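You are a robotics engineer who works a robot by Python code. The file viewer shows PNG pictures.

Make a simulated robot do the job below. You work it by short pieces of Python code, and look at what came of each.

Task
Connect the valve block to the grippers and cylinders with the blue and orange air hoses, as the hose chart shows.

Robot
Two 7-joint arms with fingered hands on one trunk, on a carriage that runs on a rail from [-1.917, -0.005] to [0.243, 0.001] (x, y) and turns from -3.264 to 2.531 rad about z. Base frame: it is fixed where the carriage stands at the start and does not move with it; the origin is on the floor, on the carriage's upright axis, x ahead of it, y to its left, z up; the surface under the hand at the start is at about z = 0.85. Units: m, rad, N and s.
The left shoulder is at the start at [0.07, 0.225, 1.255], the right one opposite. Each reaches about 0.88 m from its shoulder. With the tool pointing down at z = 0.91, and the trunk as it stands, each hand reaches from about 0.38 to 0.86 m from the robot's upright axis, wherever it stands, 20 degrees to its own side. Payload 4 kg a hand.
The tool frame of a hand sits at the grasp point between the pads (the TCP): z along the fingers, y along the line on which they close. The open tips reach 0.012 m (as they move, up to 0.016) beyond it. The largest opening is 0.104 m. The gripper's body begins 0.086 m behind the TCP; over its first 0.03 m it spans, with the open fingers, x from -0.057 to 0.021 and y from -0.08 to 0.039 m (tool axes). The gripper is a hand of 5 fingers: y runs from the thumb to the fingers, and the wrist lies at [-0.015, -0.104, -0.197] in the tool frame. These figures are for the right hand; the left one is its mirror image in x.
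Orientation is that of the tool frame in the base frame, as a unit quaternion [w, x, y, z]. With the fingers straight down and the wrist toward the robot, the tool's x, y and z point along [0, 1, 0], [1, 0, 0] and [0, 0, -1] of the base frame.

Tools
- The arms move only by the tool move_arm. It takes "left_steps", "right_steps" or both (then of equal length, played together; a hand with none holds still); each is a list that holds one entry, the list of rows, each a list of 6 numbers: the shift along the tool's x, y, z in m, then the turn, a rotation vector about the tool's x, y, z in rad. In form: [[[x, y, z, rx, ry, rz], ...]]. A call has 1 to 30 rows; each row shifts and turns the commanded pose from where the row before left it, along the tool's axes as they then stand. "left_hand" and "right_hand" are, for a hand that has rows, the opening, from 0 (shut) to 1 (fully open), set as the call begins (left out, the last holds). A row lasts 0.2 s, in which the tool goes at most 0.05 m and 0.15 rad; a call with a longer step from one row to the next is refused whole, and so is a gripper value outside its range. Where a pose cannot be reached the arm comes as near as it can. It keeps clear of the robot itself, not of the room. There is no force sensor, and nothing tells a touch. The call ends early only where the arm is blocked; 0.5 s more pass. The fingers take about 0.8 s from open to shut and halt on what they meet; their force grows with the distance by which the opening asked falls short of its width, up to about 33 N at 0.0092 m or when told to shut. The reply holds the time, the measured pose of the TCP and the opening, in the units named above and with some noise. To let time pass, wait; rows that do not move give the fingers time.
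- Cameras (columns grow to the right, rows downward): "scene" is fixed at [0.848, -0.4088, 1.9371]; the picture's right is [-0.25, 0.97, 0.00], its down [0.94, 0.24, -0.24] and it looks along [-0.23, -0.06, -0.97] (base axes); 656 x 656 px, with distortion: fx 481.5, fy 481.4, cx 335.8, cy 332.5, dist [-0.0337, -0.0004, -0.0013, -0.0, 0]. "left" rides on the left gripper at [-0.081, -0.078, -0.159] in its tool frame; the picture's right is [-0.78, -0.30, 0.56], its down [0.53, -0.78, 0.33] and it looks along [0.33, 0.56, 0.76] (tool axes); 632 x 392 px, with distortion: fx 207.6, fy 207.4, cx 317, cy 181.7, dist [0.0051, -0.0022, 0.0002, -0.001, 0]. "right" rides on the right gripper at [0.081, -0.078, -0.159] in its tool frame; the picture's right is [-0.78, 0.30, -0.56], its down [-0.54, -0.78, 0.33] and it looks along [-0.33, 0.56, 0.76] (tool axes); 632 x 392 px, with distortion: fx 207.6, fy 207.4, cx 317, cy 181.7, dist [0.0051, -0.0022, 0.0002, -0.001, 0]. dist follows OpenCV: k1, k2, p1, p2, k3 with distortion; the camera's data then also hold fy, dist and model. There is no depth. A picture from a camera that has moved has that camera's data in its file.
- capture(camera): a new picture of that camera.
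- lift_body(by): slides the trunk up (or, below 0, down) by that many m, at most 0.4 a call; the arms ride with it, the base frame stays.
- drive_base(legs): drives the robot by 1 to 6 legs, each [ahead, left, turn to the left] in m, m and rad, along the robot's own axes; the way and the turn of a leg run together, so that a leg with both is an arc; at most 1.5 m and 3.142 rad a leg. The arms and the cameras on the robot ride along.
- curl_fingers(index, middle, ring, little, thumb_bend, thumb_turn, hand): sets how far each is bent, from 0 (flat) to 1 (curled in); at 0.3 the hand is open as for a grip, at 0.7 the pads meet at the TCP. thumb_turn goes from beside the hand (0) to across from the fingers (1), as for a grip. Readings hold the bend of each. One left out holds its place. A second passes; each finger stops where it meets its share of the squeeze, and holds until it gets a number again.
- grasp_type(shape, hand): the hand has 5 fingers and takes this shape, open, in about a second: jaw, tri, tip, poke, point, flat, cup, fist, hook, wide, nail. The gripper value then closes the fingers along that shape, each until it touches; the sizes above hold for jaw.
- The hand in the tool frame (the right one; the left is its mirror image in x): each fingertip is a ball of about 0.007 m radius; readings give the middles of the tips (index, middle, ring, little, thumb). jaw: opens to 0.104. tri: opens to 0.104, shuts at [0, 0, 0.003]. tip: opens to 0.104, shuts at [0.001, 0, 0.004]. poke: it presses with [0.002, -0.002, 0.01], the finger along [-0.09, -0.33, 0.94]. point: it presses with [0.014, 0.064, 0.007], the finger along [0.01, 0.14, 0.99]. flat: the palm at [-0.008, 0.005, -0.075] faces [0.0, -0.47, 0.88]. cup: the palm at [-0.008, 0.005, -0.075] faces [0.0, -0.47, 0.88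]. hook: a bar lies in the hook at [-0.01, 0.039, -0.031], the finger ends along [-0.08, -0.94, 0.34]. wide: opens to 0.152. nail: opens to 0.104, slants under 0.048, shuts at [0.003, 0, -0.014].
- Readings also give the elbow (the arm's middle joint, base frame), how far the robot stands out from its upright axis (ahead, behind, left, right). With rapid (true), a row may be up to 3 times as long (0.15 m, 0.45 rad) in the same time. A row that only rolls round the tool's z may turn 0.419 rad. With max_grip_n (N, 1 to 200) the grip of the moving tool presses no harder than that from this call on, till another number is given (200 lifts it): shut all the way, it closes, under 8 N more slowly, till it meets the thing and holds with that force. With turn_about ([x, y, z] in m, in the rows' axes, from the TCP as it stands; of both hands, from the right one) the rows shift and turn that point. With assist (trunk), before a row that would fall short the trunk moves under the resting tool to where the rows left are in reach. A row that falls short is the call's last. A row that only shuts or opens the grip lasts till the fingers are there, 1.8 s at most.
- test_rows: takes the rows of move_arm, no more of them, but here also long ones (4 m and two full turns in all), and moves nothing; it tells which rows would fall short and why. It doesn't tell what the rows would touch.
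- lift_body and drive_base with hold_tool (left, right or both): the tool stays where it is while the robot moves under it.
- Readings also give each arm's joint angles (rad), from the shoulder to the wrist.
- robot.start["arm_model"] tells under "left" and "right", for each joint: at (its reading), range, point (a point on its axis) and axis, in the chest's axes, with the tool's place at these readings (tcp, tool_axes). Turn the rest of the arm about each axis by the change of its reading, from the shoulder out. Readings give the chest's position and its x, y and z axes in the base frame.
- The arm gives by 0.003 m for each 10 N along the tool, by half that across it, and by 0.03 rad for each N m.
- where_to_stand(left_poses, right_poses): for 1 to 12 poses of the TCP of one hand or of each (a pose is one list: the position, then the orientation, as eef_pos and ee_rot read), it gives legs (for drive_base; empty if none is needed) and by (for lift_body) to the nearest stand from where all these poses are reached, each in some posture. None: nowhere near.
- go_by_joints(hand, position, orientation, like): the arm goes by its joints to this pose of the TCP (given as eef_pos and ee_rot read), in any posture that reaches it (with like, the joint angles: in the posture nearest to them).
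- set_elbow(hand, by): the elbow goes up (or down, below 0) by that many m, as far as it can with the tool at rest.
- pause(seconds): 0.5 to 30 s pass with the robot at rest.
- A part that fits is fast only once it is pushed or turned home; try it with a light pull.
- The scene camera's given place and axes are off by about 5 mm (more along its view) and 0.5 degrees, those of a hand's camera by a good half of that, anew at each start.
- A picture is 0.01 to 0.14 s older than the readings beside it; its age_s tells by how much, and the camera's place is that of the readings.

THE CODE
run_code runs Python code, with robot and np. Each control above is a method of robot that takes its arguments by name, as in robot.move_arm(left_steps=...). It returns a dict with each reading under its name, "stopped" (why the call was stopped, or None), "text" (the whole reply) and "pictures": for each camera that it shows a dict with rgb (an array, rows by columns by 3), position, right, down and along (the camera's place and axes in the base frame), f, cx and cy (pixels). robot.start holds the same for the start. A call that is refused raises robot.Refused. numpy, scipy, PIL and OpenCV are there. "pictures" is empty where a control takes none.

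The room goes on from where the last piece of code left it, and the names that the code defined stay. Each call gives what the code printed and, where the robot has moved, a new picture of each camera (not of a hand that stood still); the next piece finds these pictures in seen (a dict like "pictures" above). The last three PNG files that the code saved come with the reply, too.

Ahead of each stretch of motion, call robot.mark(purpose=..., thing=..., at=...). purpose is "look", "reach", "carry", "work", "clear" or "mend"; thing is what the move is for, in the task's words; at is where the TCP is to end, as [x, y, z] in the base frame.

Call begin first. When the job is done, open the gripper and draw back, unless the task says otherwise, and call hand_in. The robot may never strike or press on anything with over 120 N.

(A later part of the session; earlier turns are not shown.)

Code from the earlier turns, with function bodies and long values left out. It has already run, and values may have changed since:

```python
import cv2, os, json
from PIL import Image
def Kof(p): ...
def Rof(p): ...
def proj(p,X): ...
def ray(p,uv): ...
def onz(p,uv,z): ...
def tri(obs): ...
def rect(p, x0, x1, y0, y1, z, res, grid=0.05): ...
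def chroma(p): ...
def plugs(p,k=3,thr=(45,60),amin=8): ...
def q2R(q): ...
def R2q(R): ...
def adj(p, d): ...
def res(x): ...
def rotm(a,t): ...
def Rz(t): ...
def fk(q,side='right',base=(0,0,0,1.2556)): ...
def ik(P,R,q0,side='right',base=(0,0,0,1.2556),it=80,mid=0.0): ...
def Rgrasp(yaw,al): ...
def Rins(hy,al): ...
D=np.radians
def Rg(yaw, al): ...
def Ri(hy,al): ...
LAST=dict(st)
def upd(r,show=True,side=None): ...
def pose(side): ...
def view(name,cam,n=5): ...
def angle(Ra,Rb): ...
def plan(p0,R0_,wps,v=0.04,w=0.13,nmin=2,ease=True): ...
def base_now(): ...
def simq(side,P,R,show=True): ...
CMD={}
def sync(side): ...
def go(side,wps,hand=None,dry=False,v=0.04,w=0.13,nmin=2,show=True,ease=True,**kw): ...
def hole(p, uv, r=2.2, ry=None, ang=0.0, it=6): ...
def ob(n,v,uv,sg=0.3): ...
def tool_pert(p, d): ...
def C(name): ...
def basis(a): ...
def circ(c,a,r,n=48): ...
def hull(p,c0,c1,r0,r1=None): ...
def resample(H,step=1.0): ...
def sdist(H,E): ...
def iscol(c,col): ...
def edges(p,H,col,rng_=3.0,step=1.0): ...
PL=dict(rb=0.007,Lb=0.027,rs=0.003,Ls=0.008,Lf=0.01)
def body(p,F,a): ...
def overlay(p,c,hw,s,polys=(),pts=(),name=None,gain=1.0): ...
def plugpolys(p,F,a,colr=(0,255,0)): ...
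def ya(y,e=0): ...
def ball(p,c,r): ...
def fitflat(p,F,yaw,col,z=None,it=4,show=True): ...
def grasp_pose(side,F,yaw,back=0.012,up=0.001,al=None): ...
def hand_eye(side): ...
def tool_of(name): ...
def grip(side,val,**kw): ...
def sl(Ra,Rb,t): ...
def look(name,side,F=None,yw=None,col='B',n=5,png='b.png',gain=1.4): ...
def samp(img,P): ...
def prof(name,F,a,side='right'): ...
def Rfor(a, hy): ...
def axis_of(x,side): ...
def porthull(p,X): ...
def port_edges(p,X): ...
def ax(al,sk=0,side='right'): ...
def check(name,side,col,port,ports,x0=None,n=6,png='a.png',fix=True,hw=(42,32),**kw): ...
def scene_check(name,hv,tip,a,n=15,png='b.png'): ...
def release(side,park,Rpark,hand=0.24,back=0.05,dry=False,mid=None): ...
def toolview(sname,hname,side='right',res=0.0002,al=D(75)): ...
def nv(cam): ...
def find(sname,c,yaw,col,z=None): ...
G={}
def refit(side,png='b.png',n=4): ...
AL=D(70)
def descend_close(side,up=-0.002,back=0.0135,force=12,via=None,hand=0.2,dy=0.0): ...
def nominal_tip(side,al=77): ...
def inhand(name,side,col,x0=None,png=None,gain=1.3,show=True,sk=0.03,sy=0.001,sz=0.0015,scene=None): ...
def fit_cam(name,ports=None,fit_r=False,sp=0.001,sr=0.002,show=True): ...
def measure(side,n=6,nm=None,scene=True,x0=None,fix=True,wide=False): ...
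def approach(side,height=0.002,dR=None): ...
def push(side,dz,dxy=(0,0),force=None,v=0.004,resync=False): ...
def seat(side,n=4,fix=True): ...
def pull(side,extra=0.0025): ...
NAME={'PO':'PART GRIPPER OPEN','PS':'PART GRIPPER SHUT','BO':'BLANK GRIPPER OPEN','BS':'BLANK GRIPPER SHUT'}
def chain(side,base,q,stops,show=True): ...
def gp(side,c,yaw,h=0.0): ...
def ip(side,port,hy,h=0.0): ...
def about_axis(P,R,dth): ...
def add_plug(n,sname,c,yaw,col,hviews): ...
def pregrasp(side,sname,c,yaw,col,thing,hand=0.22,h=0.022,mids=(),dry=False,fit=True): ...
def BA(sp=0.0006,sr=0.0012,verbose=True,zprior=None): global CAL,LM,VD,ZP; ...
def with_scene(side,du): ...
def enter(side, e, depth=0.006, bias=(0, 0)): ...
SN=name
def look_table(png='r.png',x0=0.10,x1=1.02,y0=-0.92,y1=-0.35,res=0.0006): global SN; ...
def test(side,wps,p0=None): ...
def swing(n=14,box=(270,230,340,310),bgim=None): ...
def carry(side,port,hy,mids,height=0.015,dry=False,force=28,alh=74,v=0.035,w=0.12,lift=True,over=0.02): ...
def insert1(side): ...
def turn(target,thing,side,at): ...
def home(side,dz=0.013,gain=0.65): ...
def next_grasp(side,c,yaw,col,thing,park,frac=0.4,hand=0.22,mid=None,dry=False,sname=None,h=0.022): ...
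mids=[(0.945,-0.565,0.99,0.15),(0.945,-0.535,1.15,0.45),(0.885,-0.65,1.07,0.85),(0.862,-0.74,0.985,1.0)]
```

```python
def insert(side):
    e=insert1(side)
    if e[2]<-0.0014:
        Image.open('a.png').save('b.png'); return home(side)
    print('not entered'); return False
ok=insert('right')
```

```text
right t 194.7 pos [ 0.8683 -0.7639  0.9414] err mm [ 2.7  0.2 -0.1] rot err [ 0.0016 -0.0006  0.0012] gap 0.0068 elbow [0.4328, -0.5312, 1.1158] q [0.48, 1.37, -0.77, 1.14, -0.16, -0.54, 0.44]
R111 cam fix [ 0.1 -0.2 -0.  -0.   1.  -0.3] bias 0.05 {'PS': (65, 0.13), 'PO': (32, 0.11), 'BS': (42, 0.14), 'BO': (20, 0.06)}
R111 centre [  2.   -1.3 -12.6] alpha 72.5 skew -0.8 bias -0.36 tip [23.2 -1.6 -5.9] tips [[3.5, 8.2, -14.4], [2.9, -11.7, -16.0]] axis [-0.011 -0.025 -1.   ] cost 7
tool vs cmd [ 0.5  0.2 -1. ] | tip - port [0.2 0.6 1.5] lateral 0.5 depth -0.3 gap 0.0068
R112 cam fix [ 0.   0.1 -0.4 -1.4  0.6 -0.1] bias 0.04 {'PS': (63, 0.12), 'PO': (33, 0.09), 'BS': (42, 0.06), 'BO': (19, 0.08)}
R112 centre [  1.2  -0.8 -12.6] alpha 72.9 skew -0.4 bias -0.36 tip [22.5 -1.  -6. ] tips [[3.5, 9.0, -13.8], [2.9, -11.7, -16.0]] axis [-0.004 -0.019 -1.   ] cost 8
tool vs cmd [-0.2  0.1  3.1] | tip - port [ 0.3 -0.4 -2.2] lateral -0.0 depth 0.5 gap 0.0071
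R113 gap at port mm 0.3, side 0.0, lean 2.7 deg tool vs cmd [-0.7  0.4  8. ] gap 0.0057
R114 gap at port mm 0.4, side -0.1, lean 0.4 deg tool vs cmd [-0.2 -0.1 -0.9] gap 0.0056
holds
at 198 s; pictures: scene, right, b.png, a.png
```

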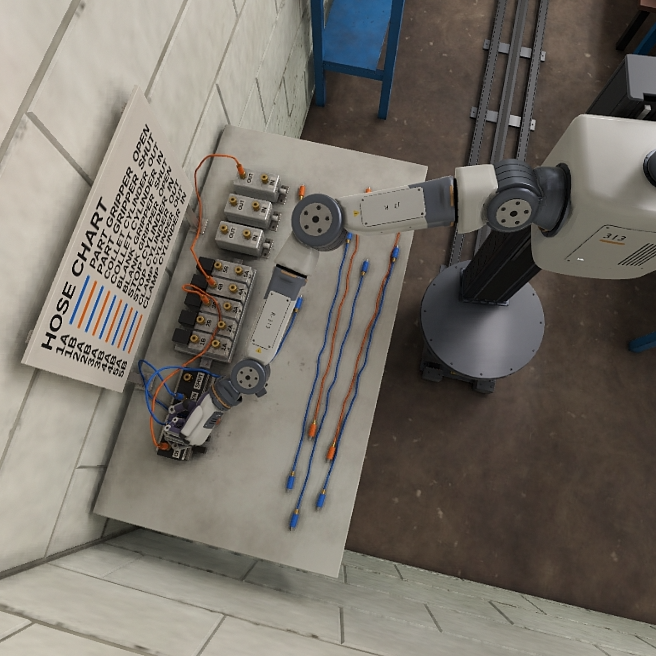

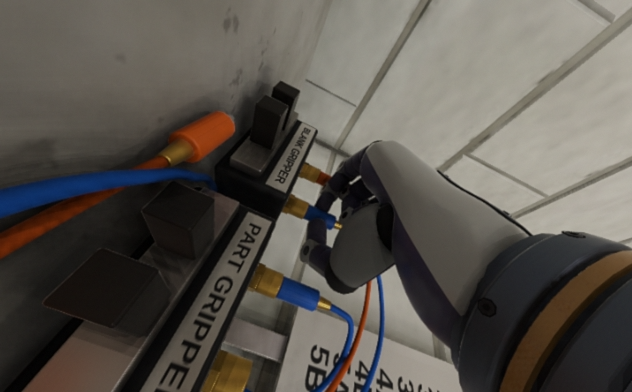

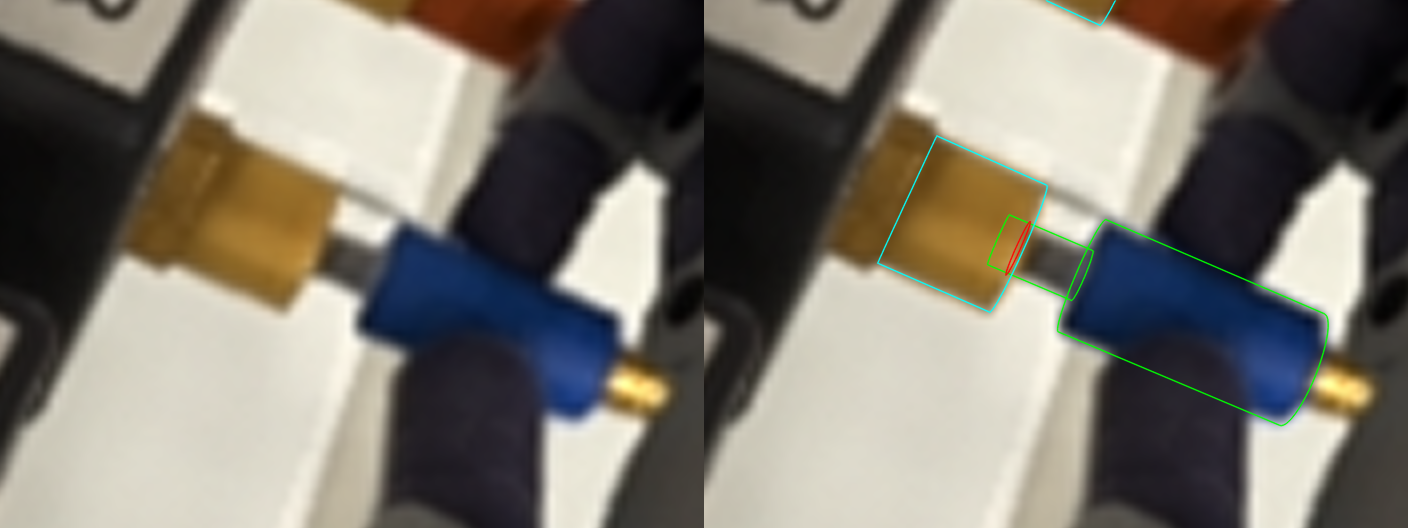

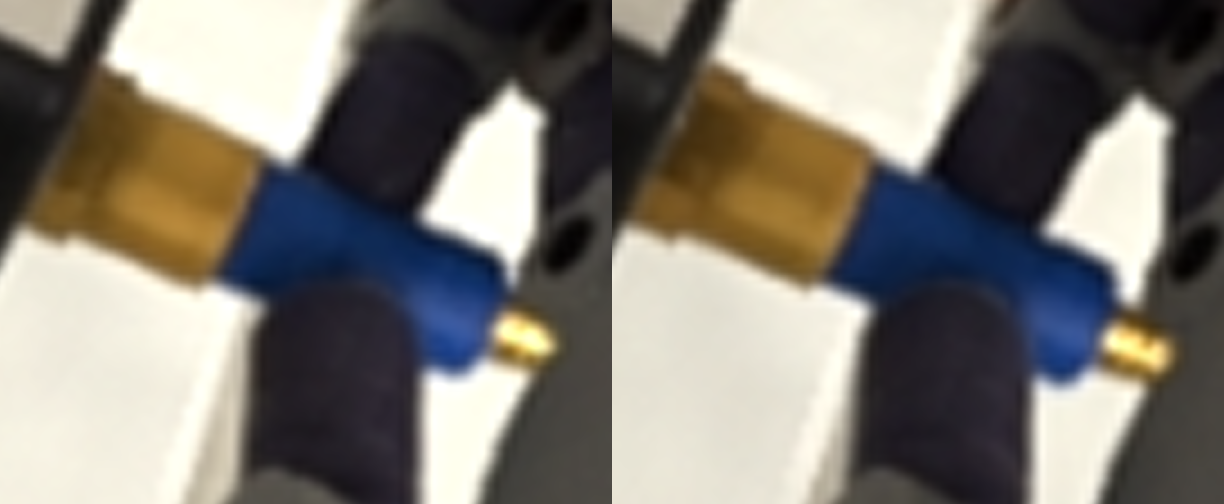

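```python
P_,R_=CMD['right']; Rgr=Rg(D(0),AL)
parkR=np.array([0.73,-0.45,1.06]); RpR=sl(R_,Rgr,0.75)
mid=[(np.array([0.835,-0.63,1.03]),sl(R_,Rgr,0.2))]
release('right',parkR,RpR,hand=0.2,mid=mid,dry=True)
robot.mark(purpose='clear',thing='plug in BLANK GRIPPER SHUT',at=parkR.round(3).tolist())
release('right',parkR,RpR,hand=0.2,mid=mid)
look_table()
```

```text
16 rows
sim q [ 1.07  1.45 -0.9   2.2   0.68 -2.    1.73] margin 0.01 err 0.0210 min elbow z 1.118
every row is in reach
right fingertips at the last pose, as now bent (base frame): [[0.737, -0.453, 1.076], [0.717, -0.436, 1.116], [0.699, -0.438, 1.122], [0.687, -0.441, 1.127], [0.728, -0.435, 1.073]]
right t 202.8 [0.7294, -0.4506, 1.0621] elbow [0.4355, -0.5385, 1.188] q [ 1.71  1.48 -1.59  2.2   0.74 -2.01  1.79]
at 203 s; pictures: scene, right, r.png
```

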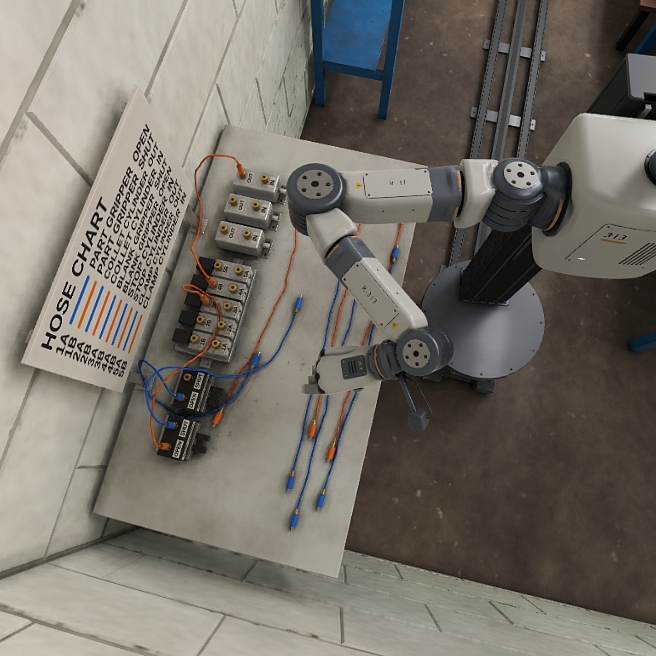

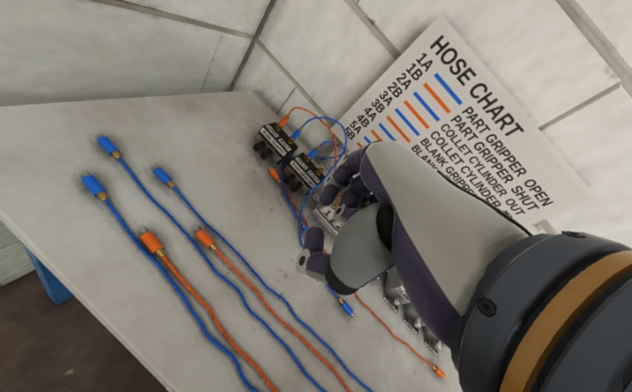

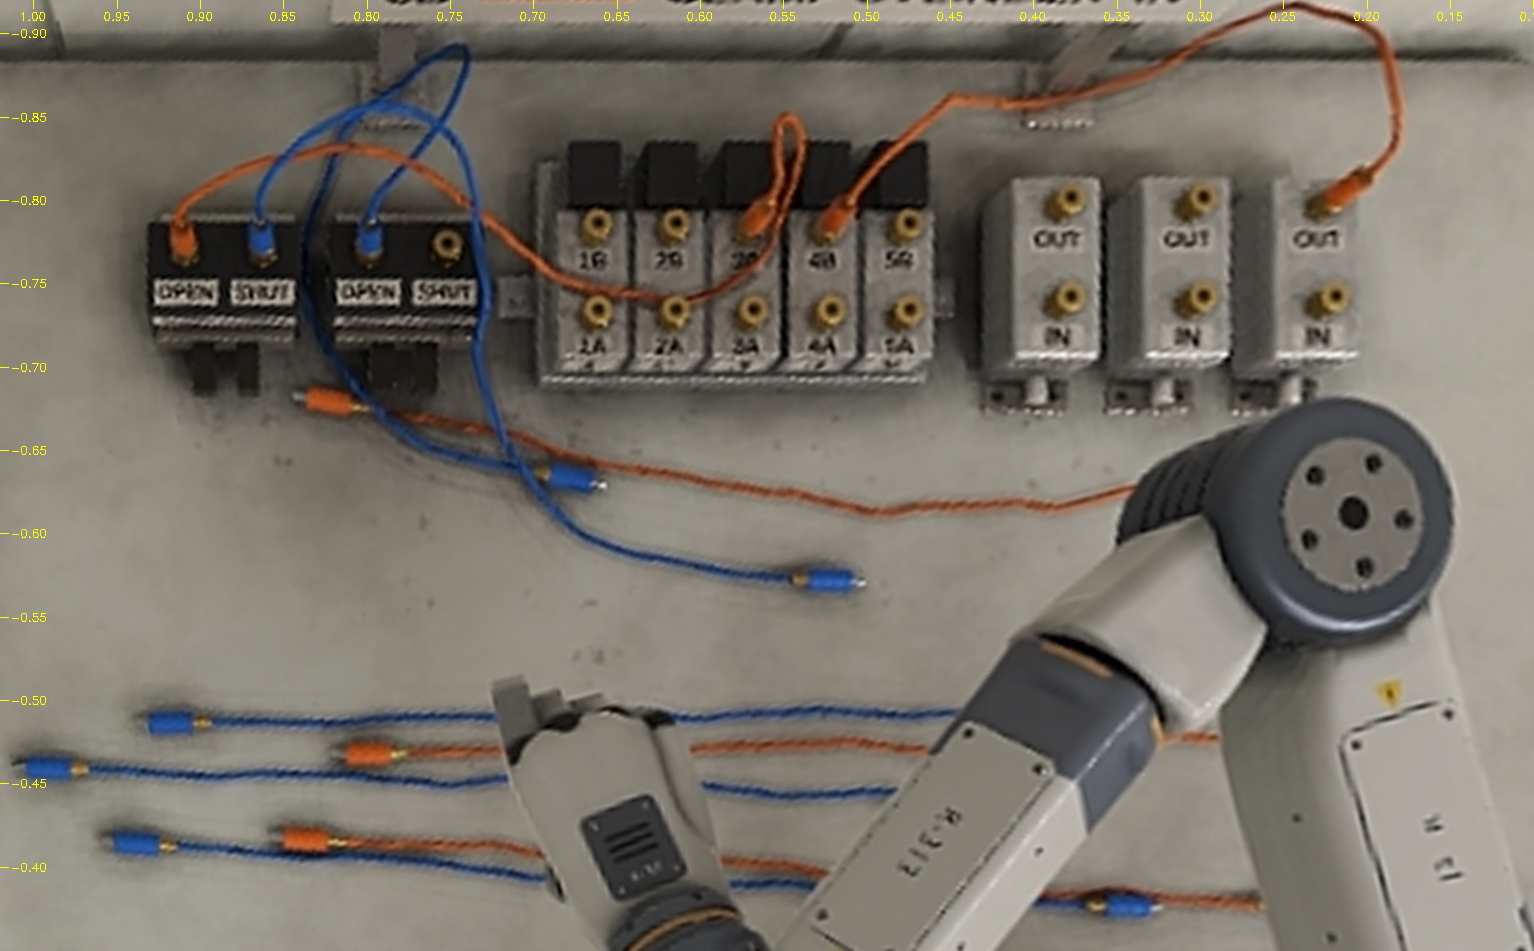

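```python
Pg,Rgp=gp('left',(0.322,-0.495),180)
for hd in (-1.65,-1.8,-1.95):
    print(hd); b=(0.2413,0,hd,1.185); Pi,Ri_=ip('left','c2o',-88,0.015)
    q=chain('left',b,np.array(LAST['left_joint angles']),[('pre',[(Pg+[0,0,0.06],Rgp),(Pg,Rgp)]),('c2o',[(Pg+[0,0,0.025],Rgp),(np.array([0.30,-0.55,1.05]),sl(Rgp,Ri_,0.3)),(np.array([0.32,-0.72,1.03]),sl(Rgp,Ri_,0.8)),(Pi,Ri_),(Pi-[0,0,0.03],Ri_)]),
      ('o4m',[(Pi+[0,0.06,0.03],Ri_),gp('left',(0.204,-0.476),180,0.06),gp('left',(0.204,-0.476),180,0.0)]),('c2i',[gp('left',(0.204,-0.476),180,0.1),ip('left','c2i',-88,0.05),ip('left','c2i',-88,-0.015)])])
```

```text
-1.65
  pre    [ 0.7  0.9 -1.1  2.2  0.5 -1.2  1.4] margin 0.17 err 0.000 elbow [ 0.69 -0.26  1.  ] min z 1.00 10
  c2o    [ 1.1  0.6 -1.4  1.3  0.1 -0.1 -0.2] margin 0.24 err 0.000 elbow [ 0.62 -0.36  1.06] min z 1.01 20
  o4m    [ 0.5  0.4 -1.   2.1  0.2 -1.4  1.3] margin 0.31 err 0.000 elbow [ 0.57 -0.27  0.92] min z 0.92 22
  c2i    [ 1.   0.7 -1.4  1.6 -0.1 -0.3 -0. ] margin 0.31 err 0.000 elbow [ 0.66 -0.33  1.05] min z 0.93 25
-1.8
  pre    [ 0.5  1.1 -1.   2.3  0.4 -1.1  1.5] margin 0.08 err 0.000 elbow [ 0.7  -0.28  1.04] min z 1.04 11
  c2o    [ 1.   0.8 -1.2  1.4 -0.  -0.2 -0.2] margin 0.12 err 0.000 elbow [ 0.64 -0.37  1.05] min z 1.04 20
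  o4m    [ 0.5  0.6 -0.9  2.2  0.2 -1.5  1.4] margin 0.19 err 0.000 elbow [ 0.58 -0.3   0.93] min z 0.93 22
  c2i    [ 0.9  1.  -1.2  1.7 -0.2 -0.3  0.1] margin 0.20 err 0.000 elbow [ 0.67 -0.35  1.06] min z 0.94 25
-1.95
  pre    [ 0.5  1.3 -1.   2.4  0.3 -1.   1.8] margin 0.01 err 0.009 elbow [ 0.71 -0.32  1.1 ] min z 1.10 12
  c2o    [ 0.7  1.1 -1.   1.6 -0.1 -0.2 -0. ] margin 0.02 err 0.000 elbow [ 0.64 -0.38  1.06] min z 1.06 20
  o4m    [ 0.4  0.7 -0.8  2.3  0.2 -1.5  1.5] margin 0.08 err 0.000 elbow [ 0.59 -0.33  0.95] min z 0.95 22
  c2i    [ 0.7  1.2 -1.1  1.8 -0.4 -0.3  0.3] margin 0.09 err 0.000 elbow [ 0.67 -0.36  1.08] min z 0.95 25
at 203 s; pictures: none, as the robot has not moved
```

```python
turn(-1.68,'blue hose for COLLET OUT','left',Pg)
pregrasp('left',SN if False else 'S'+'' if False else SN,(0.322,-0.495),180,'B','blue hose for COLLET OUT',hand=0.22,fit=False)
p=C(G['view']); Image.fromarray(cv2.resize(p['rgb'][130:330,200:440],None,fx=5,fy=5,interpolation=cv2.INTER_CUBIC)).save('c.png')
```

```text
base [ 2.400e-01  1.000e-03 -1.643e+00  1.184e+00] t 207.5 left [0.4012, -0.5592, 1.0737]
left t 210.1 pos [ 0.3216 -0.4977  0.8655] err mm [ 1.3 -1.7 -1.6] rot err [ 0.002  -0.0033 -0.0003] gap 0.0231 elbow [0.6869, -0.2541, 0.9941] q [0.64, 0.83, -0.96, 2.18, 0.51, -1.24, 1.32]
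tool [ 0.3204 -0.4969  0.8648] vs cmd mm [ 0.1 -0.9 -2.3] rot [ 0.0018 -0.0063 -0.0013] tips [[0.3233, -0.5159, 0.8786], [0.3224, -0.4782, 0.8805]]
F [ 0.3104 -0.4951  0.8582] yaw 181.7 centre in tool [ 4.9 -2.2  5.4]
at 210 s; pictures: scene, right, left, b.png, c.png
```

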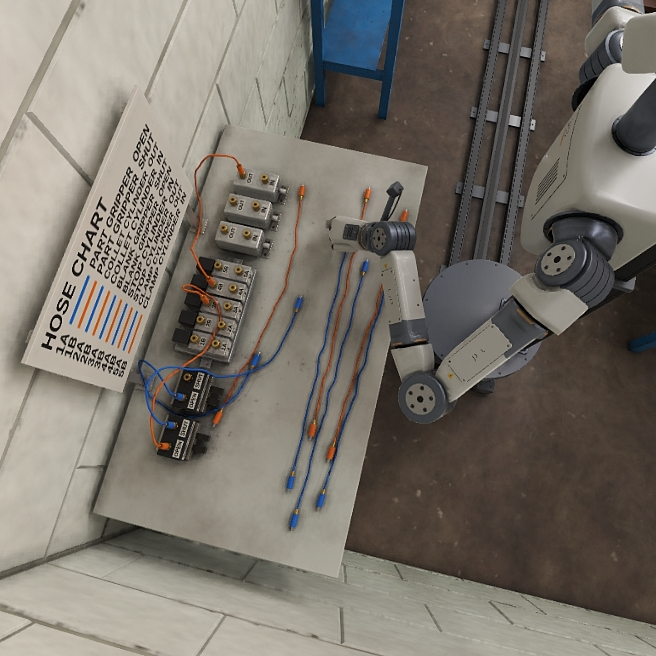

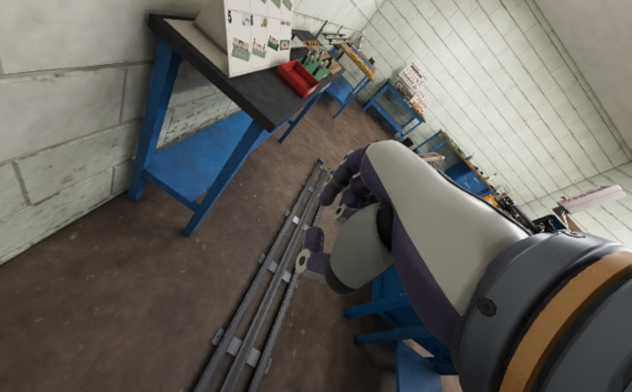

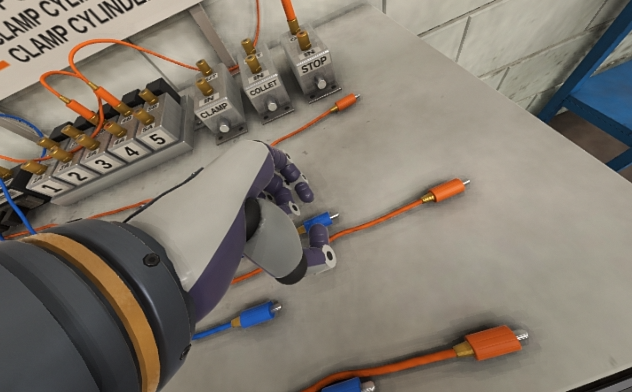

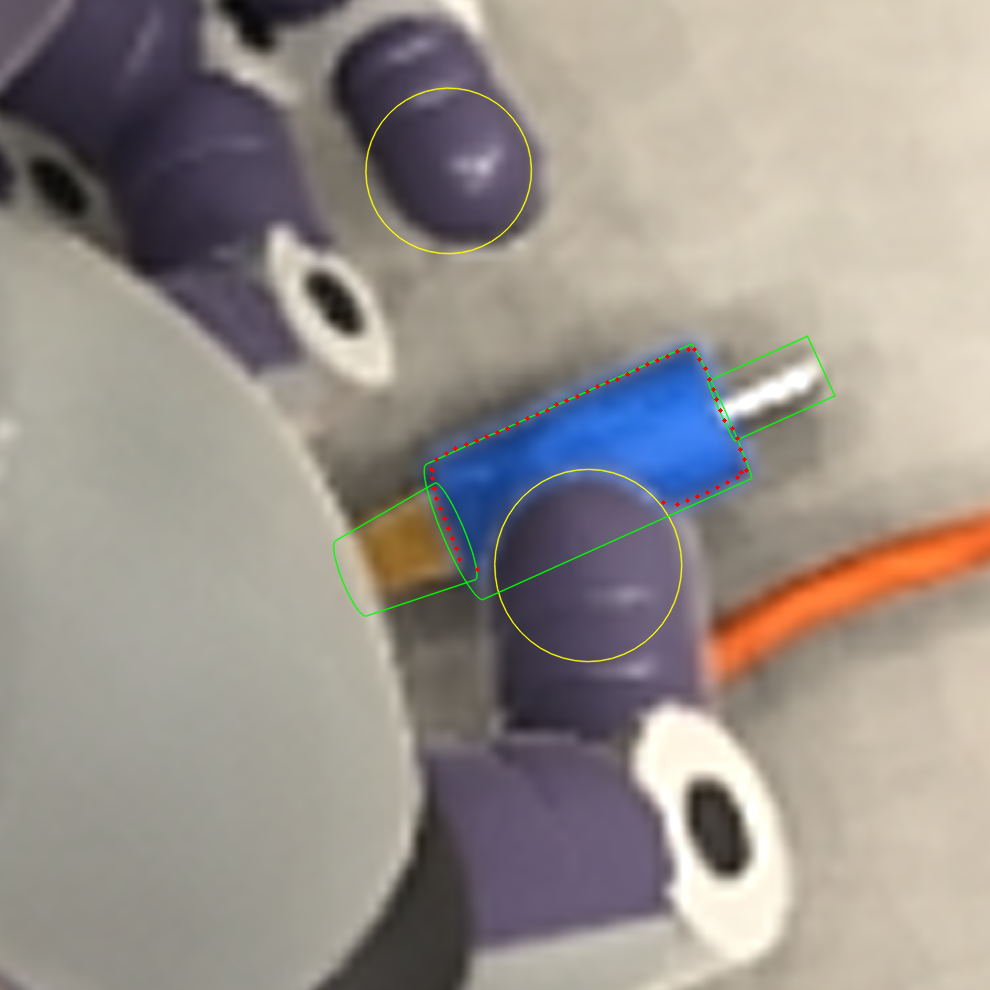

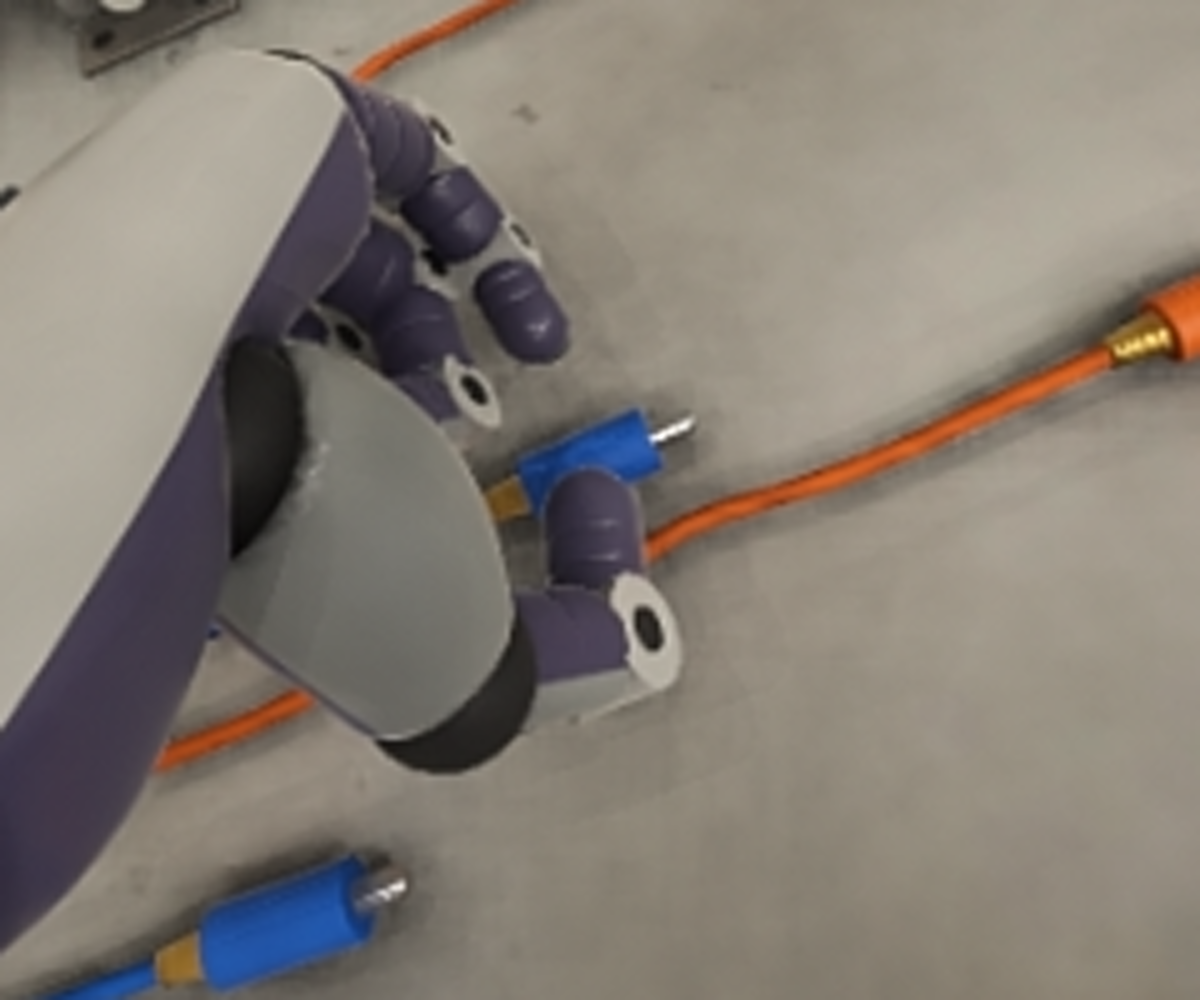

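```python
def nip_slide(side,shift,up=0.0045,lift=0.003,dyaw=0.0,back=0.0135):
    CMD[side]=tool_of(G['view'])
    Pg,Rgp=grasp_pose(side,G['F'],G['yaw'],back=back,up=up)
    go(side,[(Pg+[0,0,0.008],Rgp),(Pg,Rgp)],v=0.012,hand=0.2)
    grip(side,0.0,max_grip_n=8)
    if LAST[side+'_finger_gap']<0.005: print('missed'); return refit(side)
    s=np.r_[shift,0]; c=G['F']-back*ya(G['yaw'])+s; G['yaw']+=dyaw; G['F']=c+back*ya(G['yaw'])
    P2,R2=grasp_pose(side,G['F'],G['yaw'],back=back,up=up)
    go(side,[(Pg+0.25*s+[0,0,lift],sl(Rgp,R2,0.25)),(Pg+0.8*s+[0,0,lift],sl(Rgp,R2,0.8)),(P2-[0,0,0.0005],R2)],v=0.014)
    return refit(side)
nip_slide('left',(0.0,-0.035))
```

```text
left t 211.1 pos [ 0.321  -0.4952  0.85  ] err mm [-0.5  0.5  1.4] rot err [ 0.0009  0.0006 -0.0018] gap 0.0201 elbow [0.687, -0.2484, 0.9859] q [0.6, 0.82, -0.96, 2.17, 0.45, -1.22, 1.36]
t 212.7 gap 0.0058 tips [[-0.004, 0.0104, -0.0128], [-0.0014, -0.0126, -0.0152]] pos [0.3208, -0.4953, 0.8502]
left t 213.8 pos [ 0.3217 -0.5297  0.8503] err mm [0.2 1.  2.2] rot err [ 0.0009  0.003  -0.0017] gap 0.0058 elbow [0.6763, -0.2632, 0.9922] q [0.65, 0.78, -0.96, 2.05, 0.5, -1.18, 1.3]
tool [ 0.3202 -0.5297  0.8491] vs cmd mm [-1.4  1.   1. ] rot [ 0.0026  0.0018 -0.0021] tips [[0.322, -0.5401, 0.862], [0.3237, -0.5171, 0.8639]]
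F [ 0.3095 -0.5263  0.8582] yaw 180.1 centre in tool [-1.  -3.4 -9.2]
at 214 s; pictures: scene, left, b.png
```

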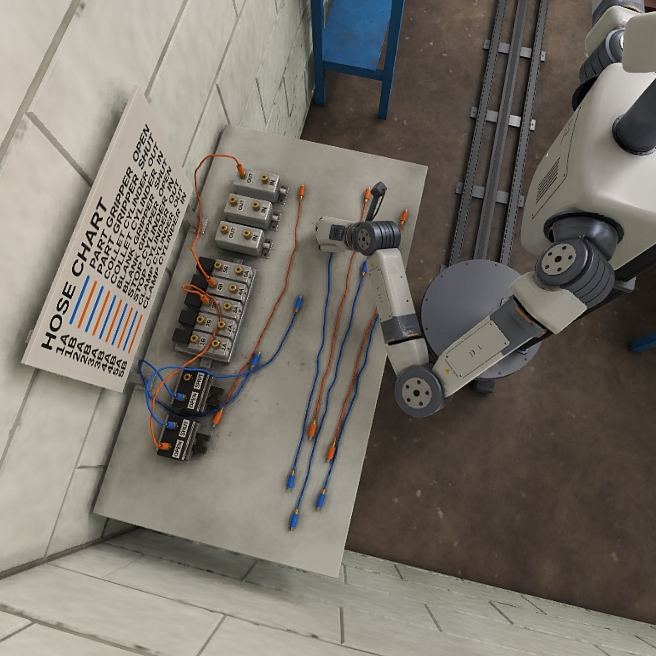

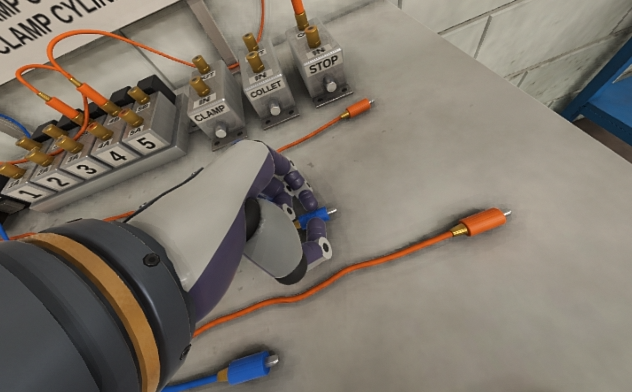

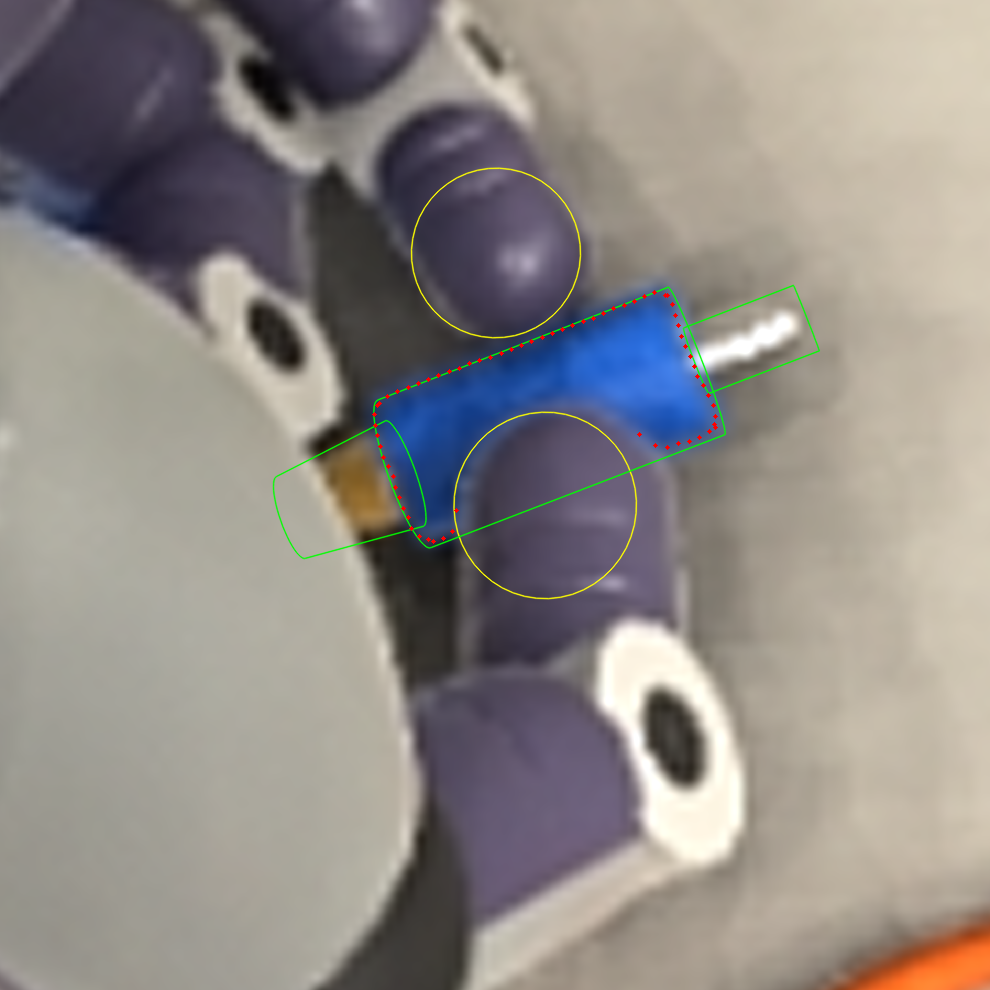

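```python
def settle_close(side,up=-0.002,back=0.0135,force=12):
    t_,R_=tool_of(G['view']); Pg,Rgp=grasp_pose(side,G['F'],G['yaw'],back=back,up=up)
    rows,P,R=plan(t_,R_,[(Pg,Rgp)],0.006,0.13,2,False)
    upd(robot.move_arm(**{side+'_steps':[[[0.]*6]+rows],side+'_hand':0.19},max_grip_n=force),show=False); CMD[side]=(P[-1],R[-1])
    grip(side,0.0,max_grip_n=force); return refit(side)
settle_close('left')
```

```text
t 216.9 gap 0.0082 tips [[-0.0038, 0.0102, -0.0145], [-0.0033, -0.0127, -0.0151]] pos [0.3209, -0.5275, 0.8438]
tool [ 0.3197 -0.5277  0.8437] vs cmd mm [-0.9 -0.4  1.5] rot [0.0005 0.0026 0.0031] tips [[0.3212, -0.5379, 0.8586], [0.3218, -0.515, 0.859]]
F [ 0.31   -0.5253  0.8582] yaw 178.5 centre in tool [ -2.2  -2.1 -14.6]
at 217 s; pictures: scene, left, b.png
```

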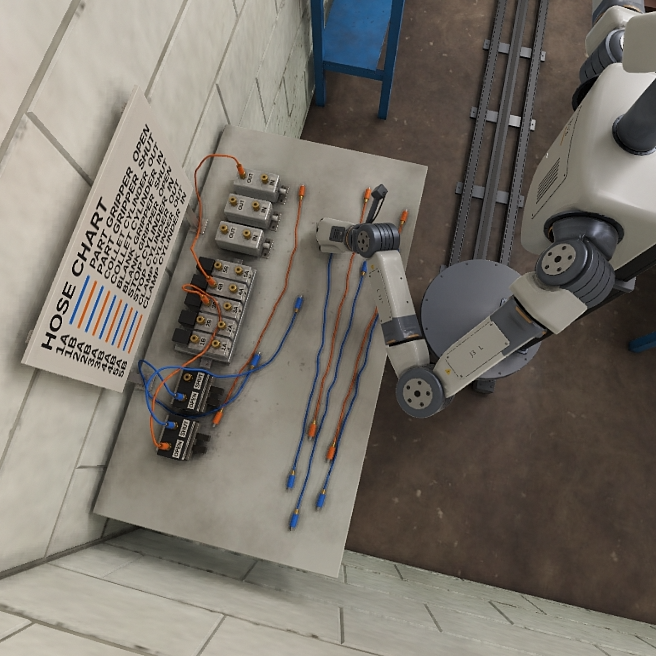

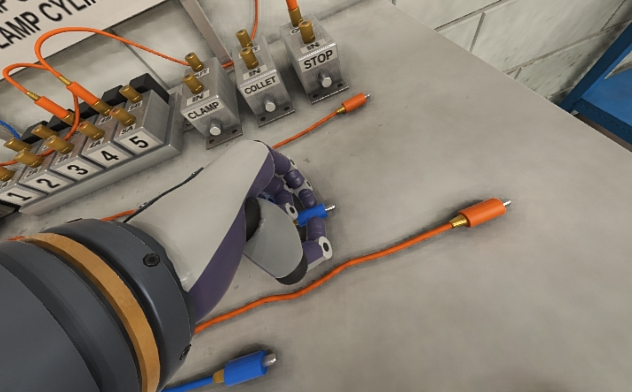

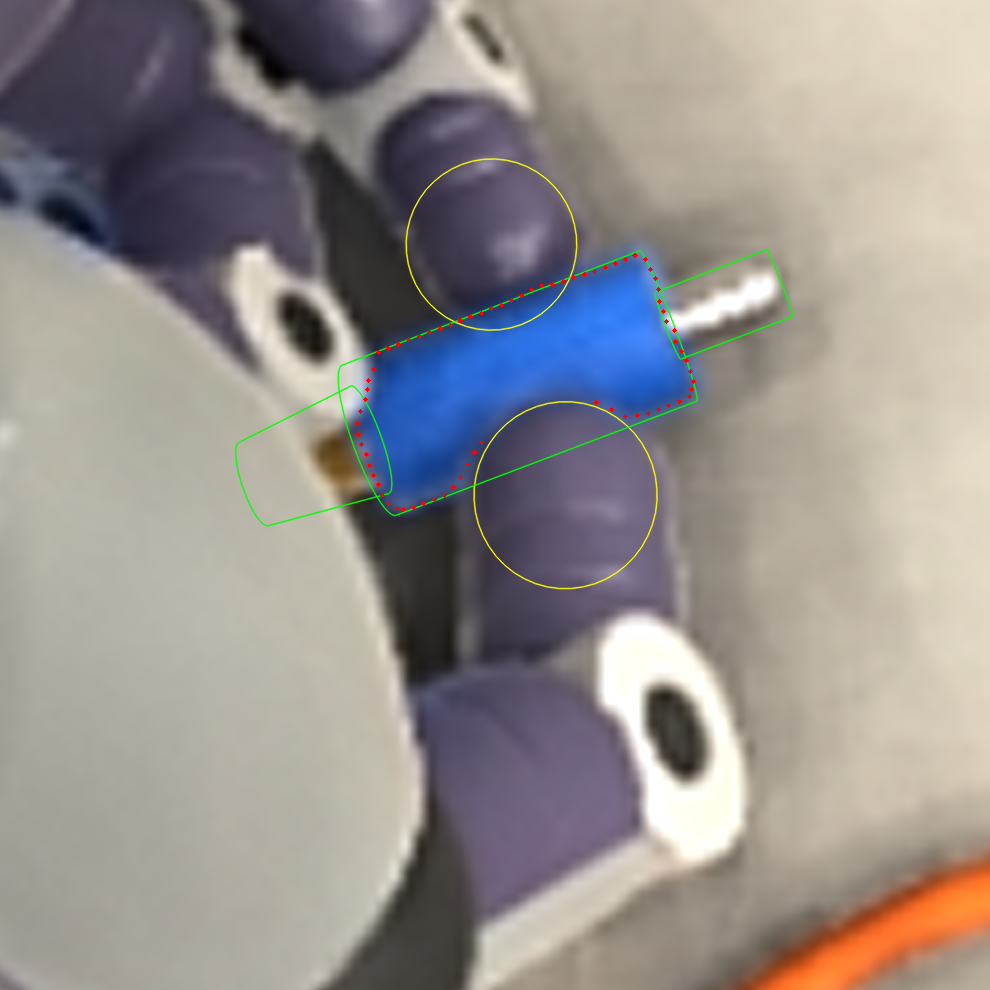

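```python
mids=[(0.315,-0.56,1.0,0.2),(0.315,-0.64,1.11,0.55),(0.326,-0.765,1.07,0.92)]
carry('left','c2o',-90,mids,dry=True)
robot.mark(purpose='carry',thing='blue hose for COLLET OUT',at=ip('left','c2o',-90,0.015)[0].round(3).tolist())
carry('left','c2o',-90,mids)
e=measure('left',wide=True); look_table()
```

```text
sim q [ 1.18  0.65 -1.41  1.31  0.51 -0.1  -0.61] margin 0.36 err 0.0000 min elbow z 0.995
21 rows: every row is in reach
left t 221.9 pos [ 0.3304 -0.7936  0.956 ] err mm [2.9 0.3 1.2] rot err [-0.0003  0.0054  0.0048] gap 0.0064 elbow [0.6314, -0.3609, 1.0783] q [1.16, 0.65, -1.38, 1.32, 0.55, -0.1, -0.66]
L117 cam fix [ 1.3  0.7 -0.3 -1.4  1.7  1.1] bias 0.18 {'c3o': (18, 0.15), 'c3i': (43, 0.33), 'c2o': (39, 0.26), 'c2i': (55, 0.45), 'c1o': (18, 0.26), 'c1i': (56, 0.23)}
L117 centre [ -2.1  -1.5 -12. ] alpha 73.0 skew 0.8 bias -0.39 tip [-23.3  -1.2  -5.5] tips [[-3.3, 8.9, -14.7], [-4.7, -11.7, -16.7]] axis [-0.019 -0.017 -1.   ] cost 11
tool vs cmd [1.2 1.5 1.7] | tip - port [ 1.  -1.2 17.9] lateral 1.4 depth 0.6 gap 0.0064
at 222 s; pictures: scene, left, a.png, r.png
```

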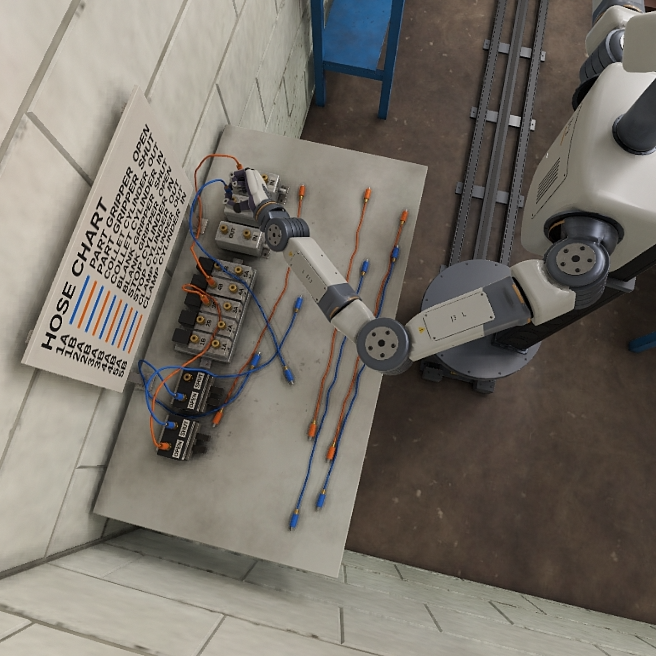

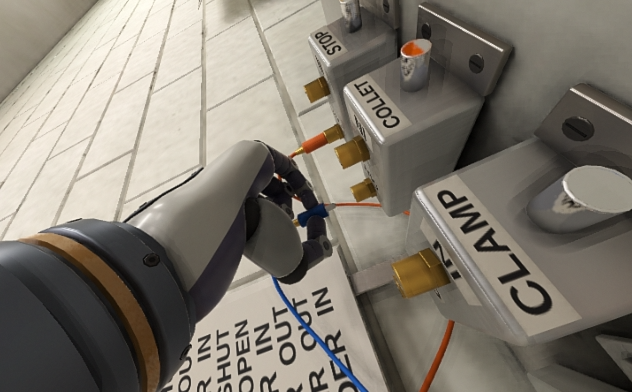

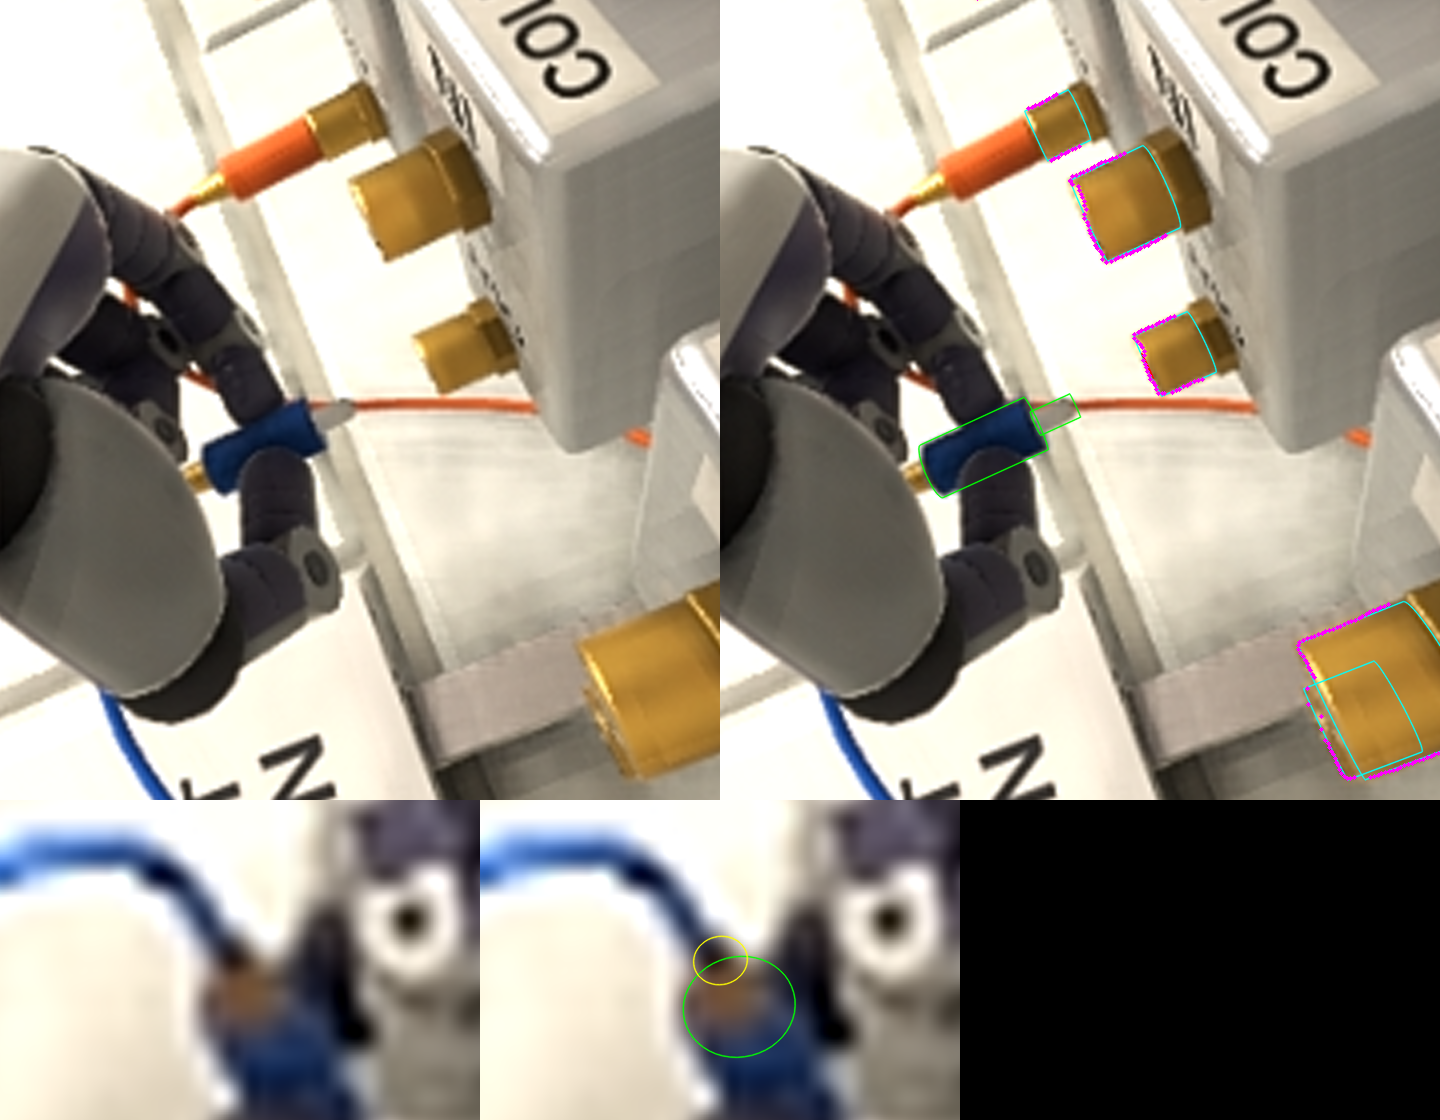

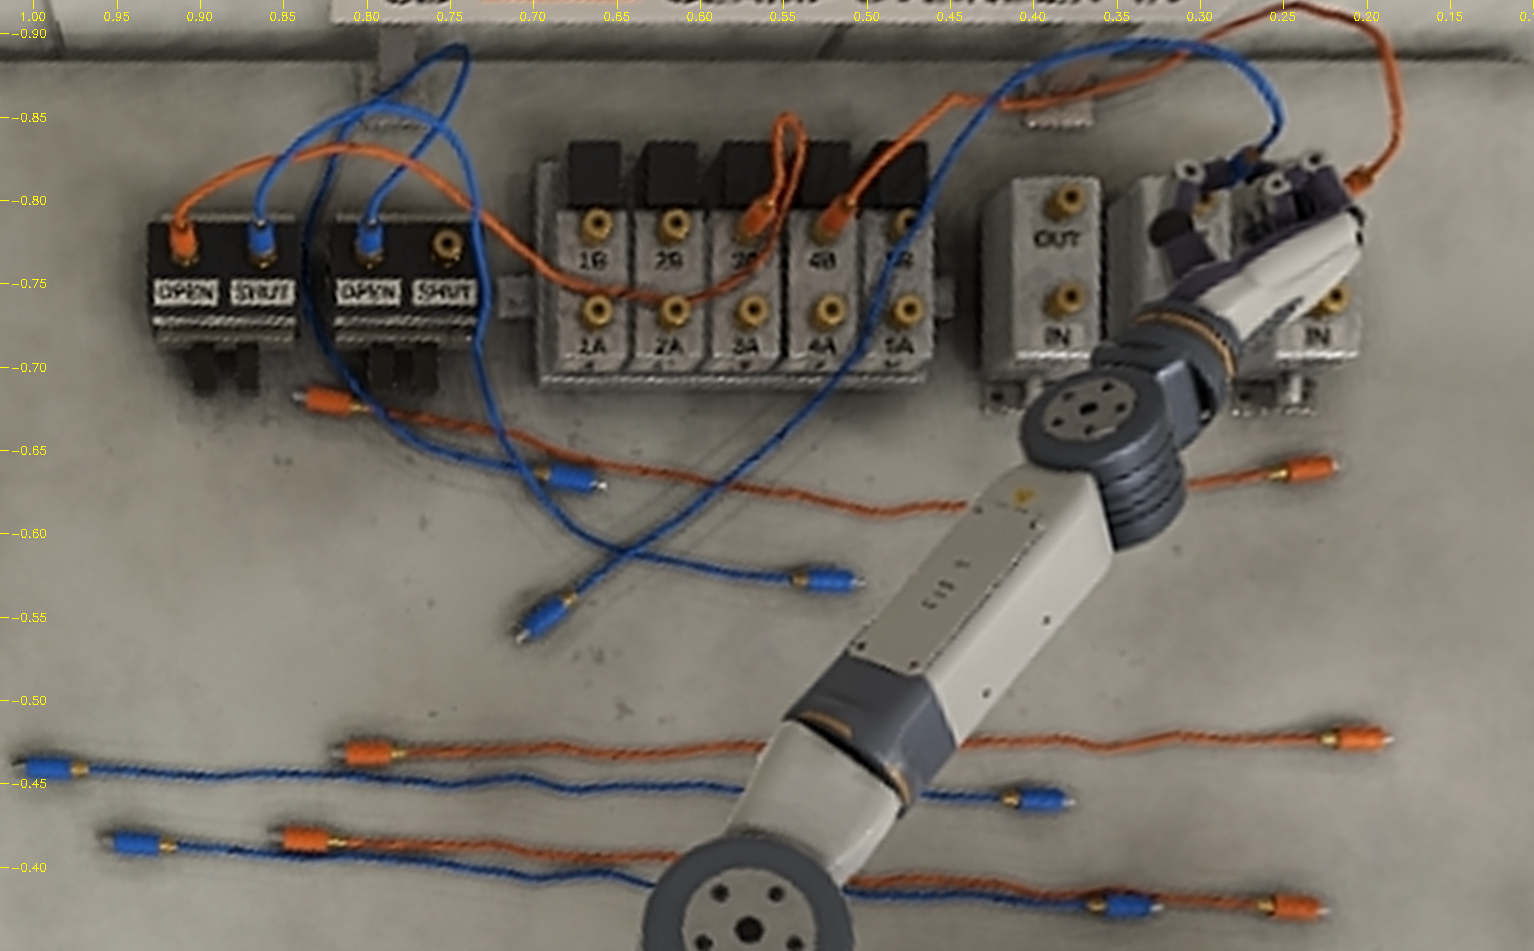

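```python
ok=insert('left')
```

```text
left t 223.1 pos [ 0.3282 -0.7918  0.9419] err mm [ 0.5 -0.5  0.8] rot err [-0.0015 -0.0025  0.0042] gap 0.0064 elbow [0.6269, -0.3565, 1.0659] q [1.12, 0.64, -1.36, 1.3, 0.52, -0.09, -0.67]
L118 cam fix [ 0.5  1.3 -0.2 -0.8  0.9  2.4] bias 0.15 {'c3o': (18, 0.11), 'c3i': (43, 0.26), 'c2o': (38, 0.23), 'c2i': (54, 0.34), 'c1i': (83, 0.17)}
L118 centre [ -2.2  -1.6 -12.1] alpha 74.3 skew 0.4 bias -0.41 tip [-23.6  -1.4  -6.1] tips [[-3.3, 8.9, -14.7], [-4.7, -11.7, -16.7]] axis [-0.013  0.007 -1.   ] cost 11
tool vs cmd [-0.5 -0.3 -0.1] | tip - port [-0.3  0.4  2.3] lateral -0.4 depth -0.2 gap 0.0064
L119 cam fix [ 0.6  3.7 -0.8 -2.5  0.7  2. ] bias 0.21 {'c3o': (18, 0.25), 'c3i': (43, 0.27), 'c2o': (38, 0.2), 'c2i': (54, 0.34), 'c1i': (83, 0.38)}
L119 centre [ -0.8  -1.3 -11.4] alpha 74.6 skew -0.0 bias -0.47 tip [-22.3  -1.3  -5.5] tips [[-3.3, 8.9, -14.7], [-2.9, -11.8, -15.0]] axis [-0.007  0.009 -1.   ] cost 17
tool vs cmd [0.2 0.5 2.8] | tip - port [-0.1 -0.4 -2.1] lateral 0.1 depth 0.5 gap 0.006
L120 gap at port mm 0.4, side -0.4, lean -1.5 deg tool vs cmd [0.6 0.5 8.2] gap 0.0046
L121 gap at port mm 0.5, side -0.4, lean -0.7 deg tool vs cmd [ 0.3  0.1 -1.5] gap 0.0045
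holds
at 226 s; pictures: scene, left, b.png, a.png
```

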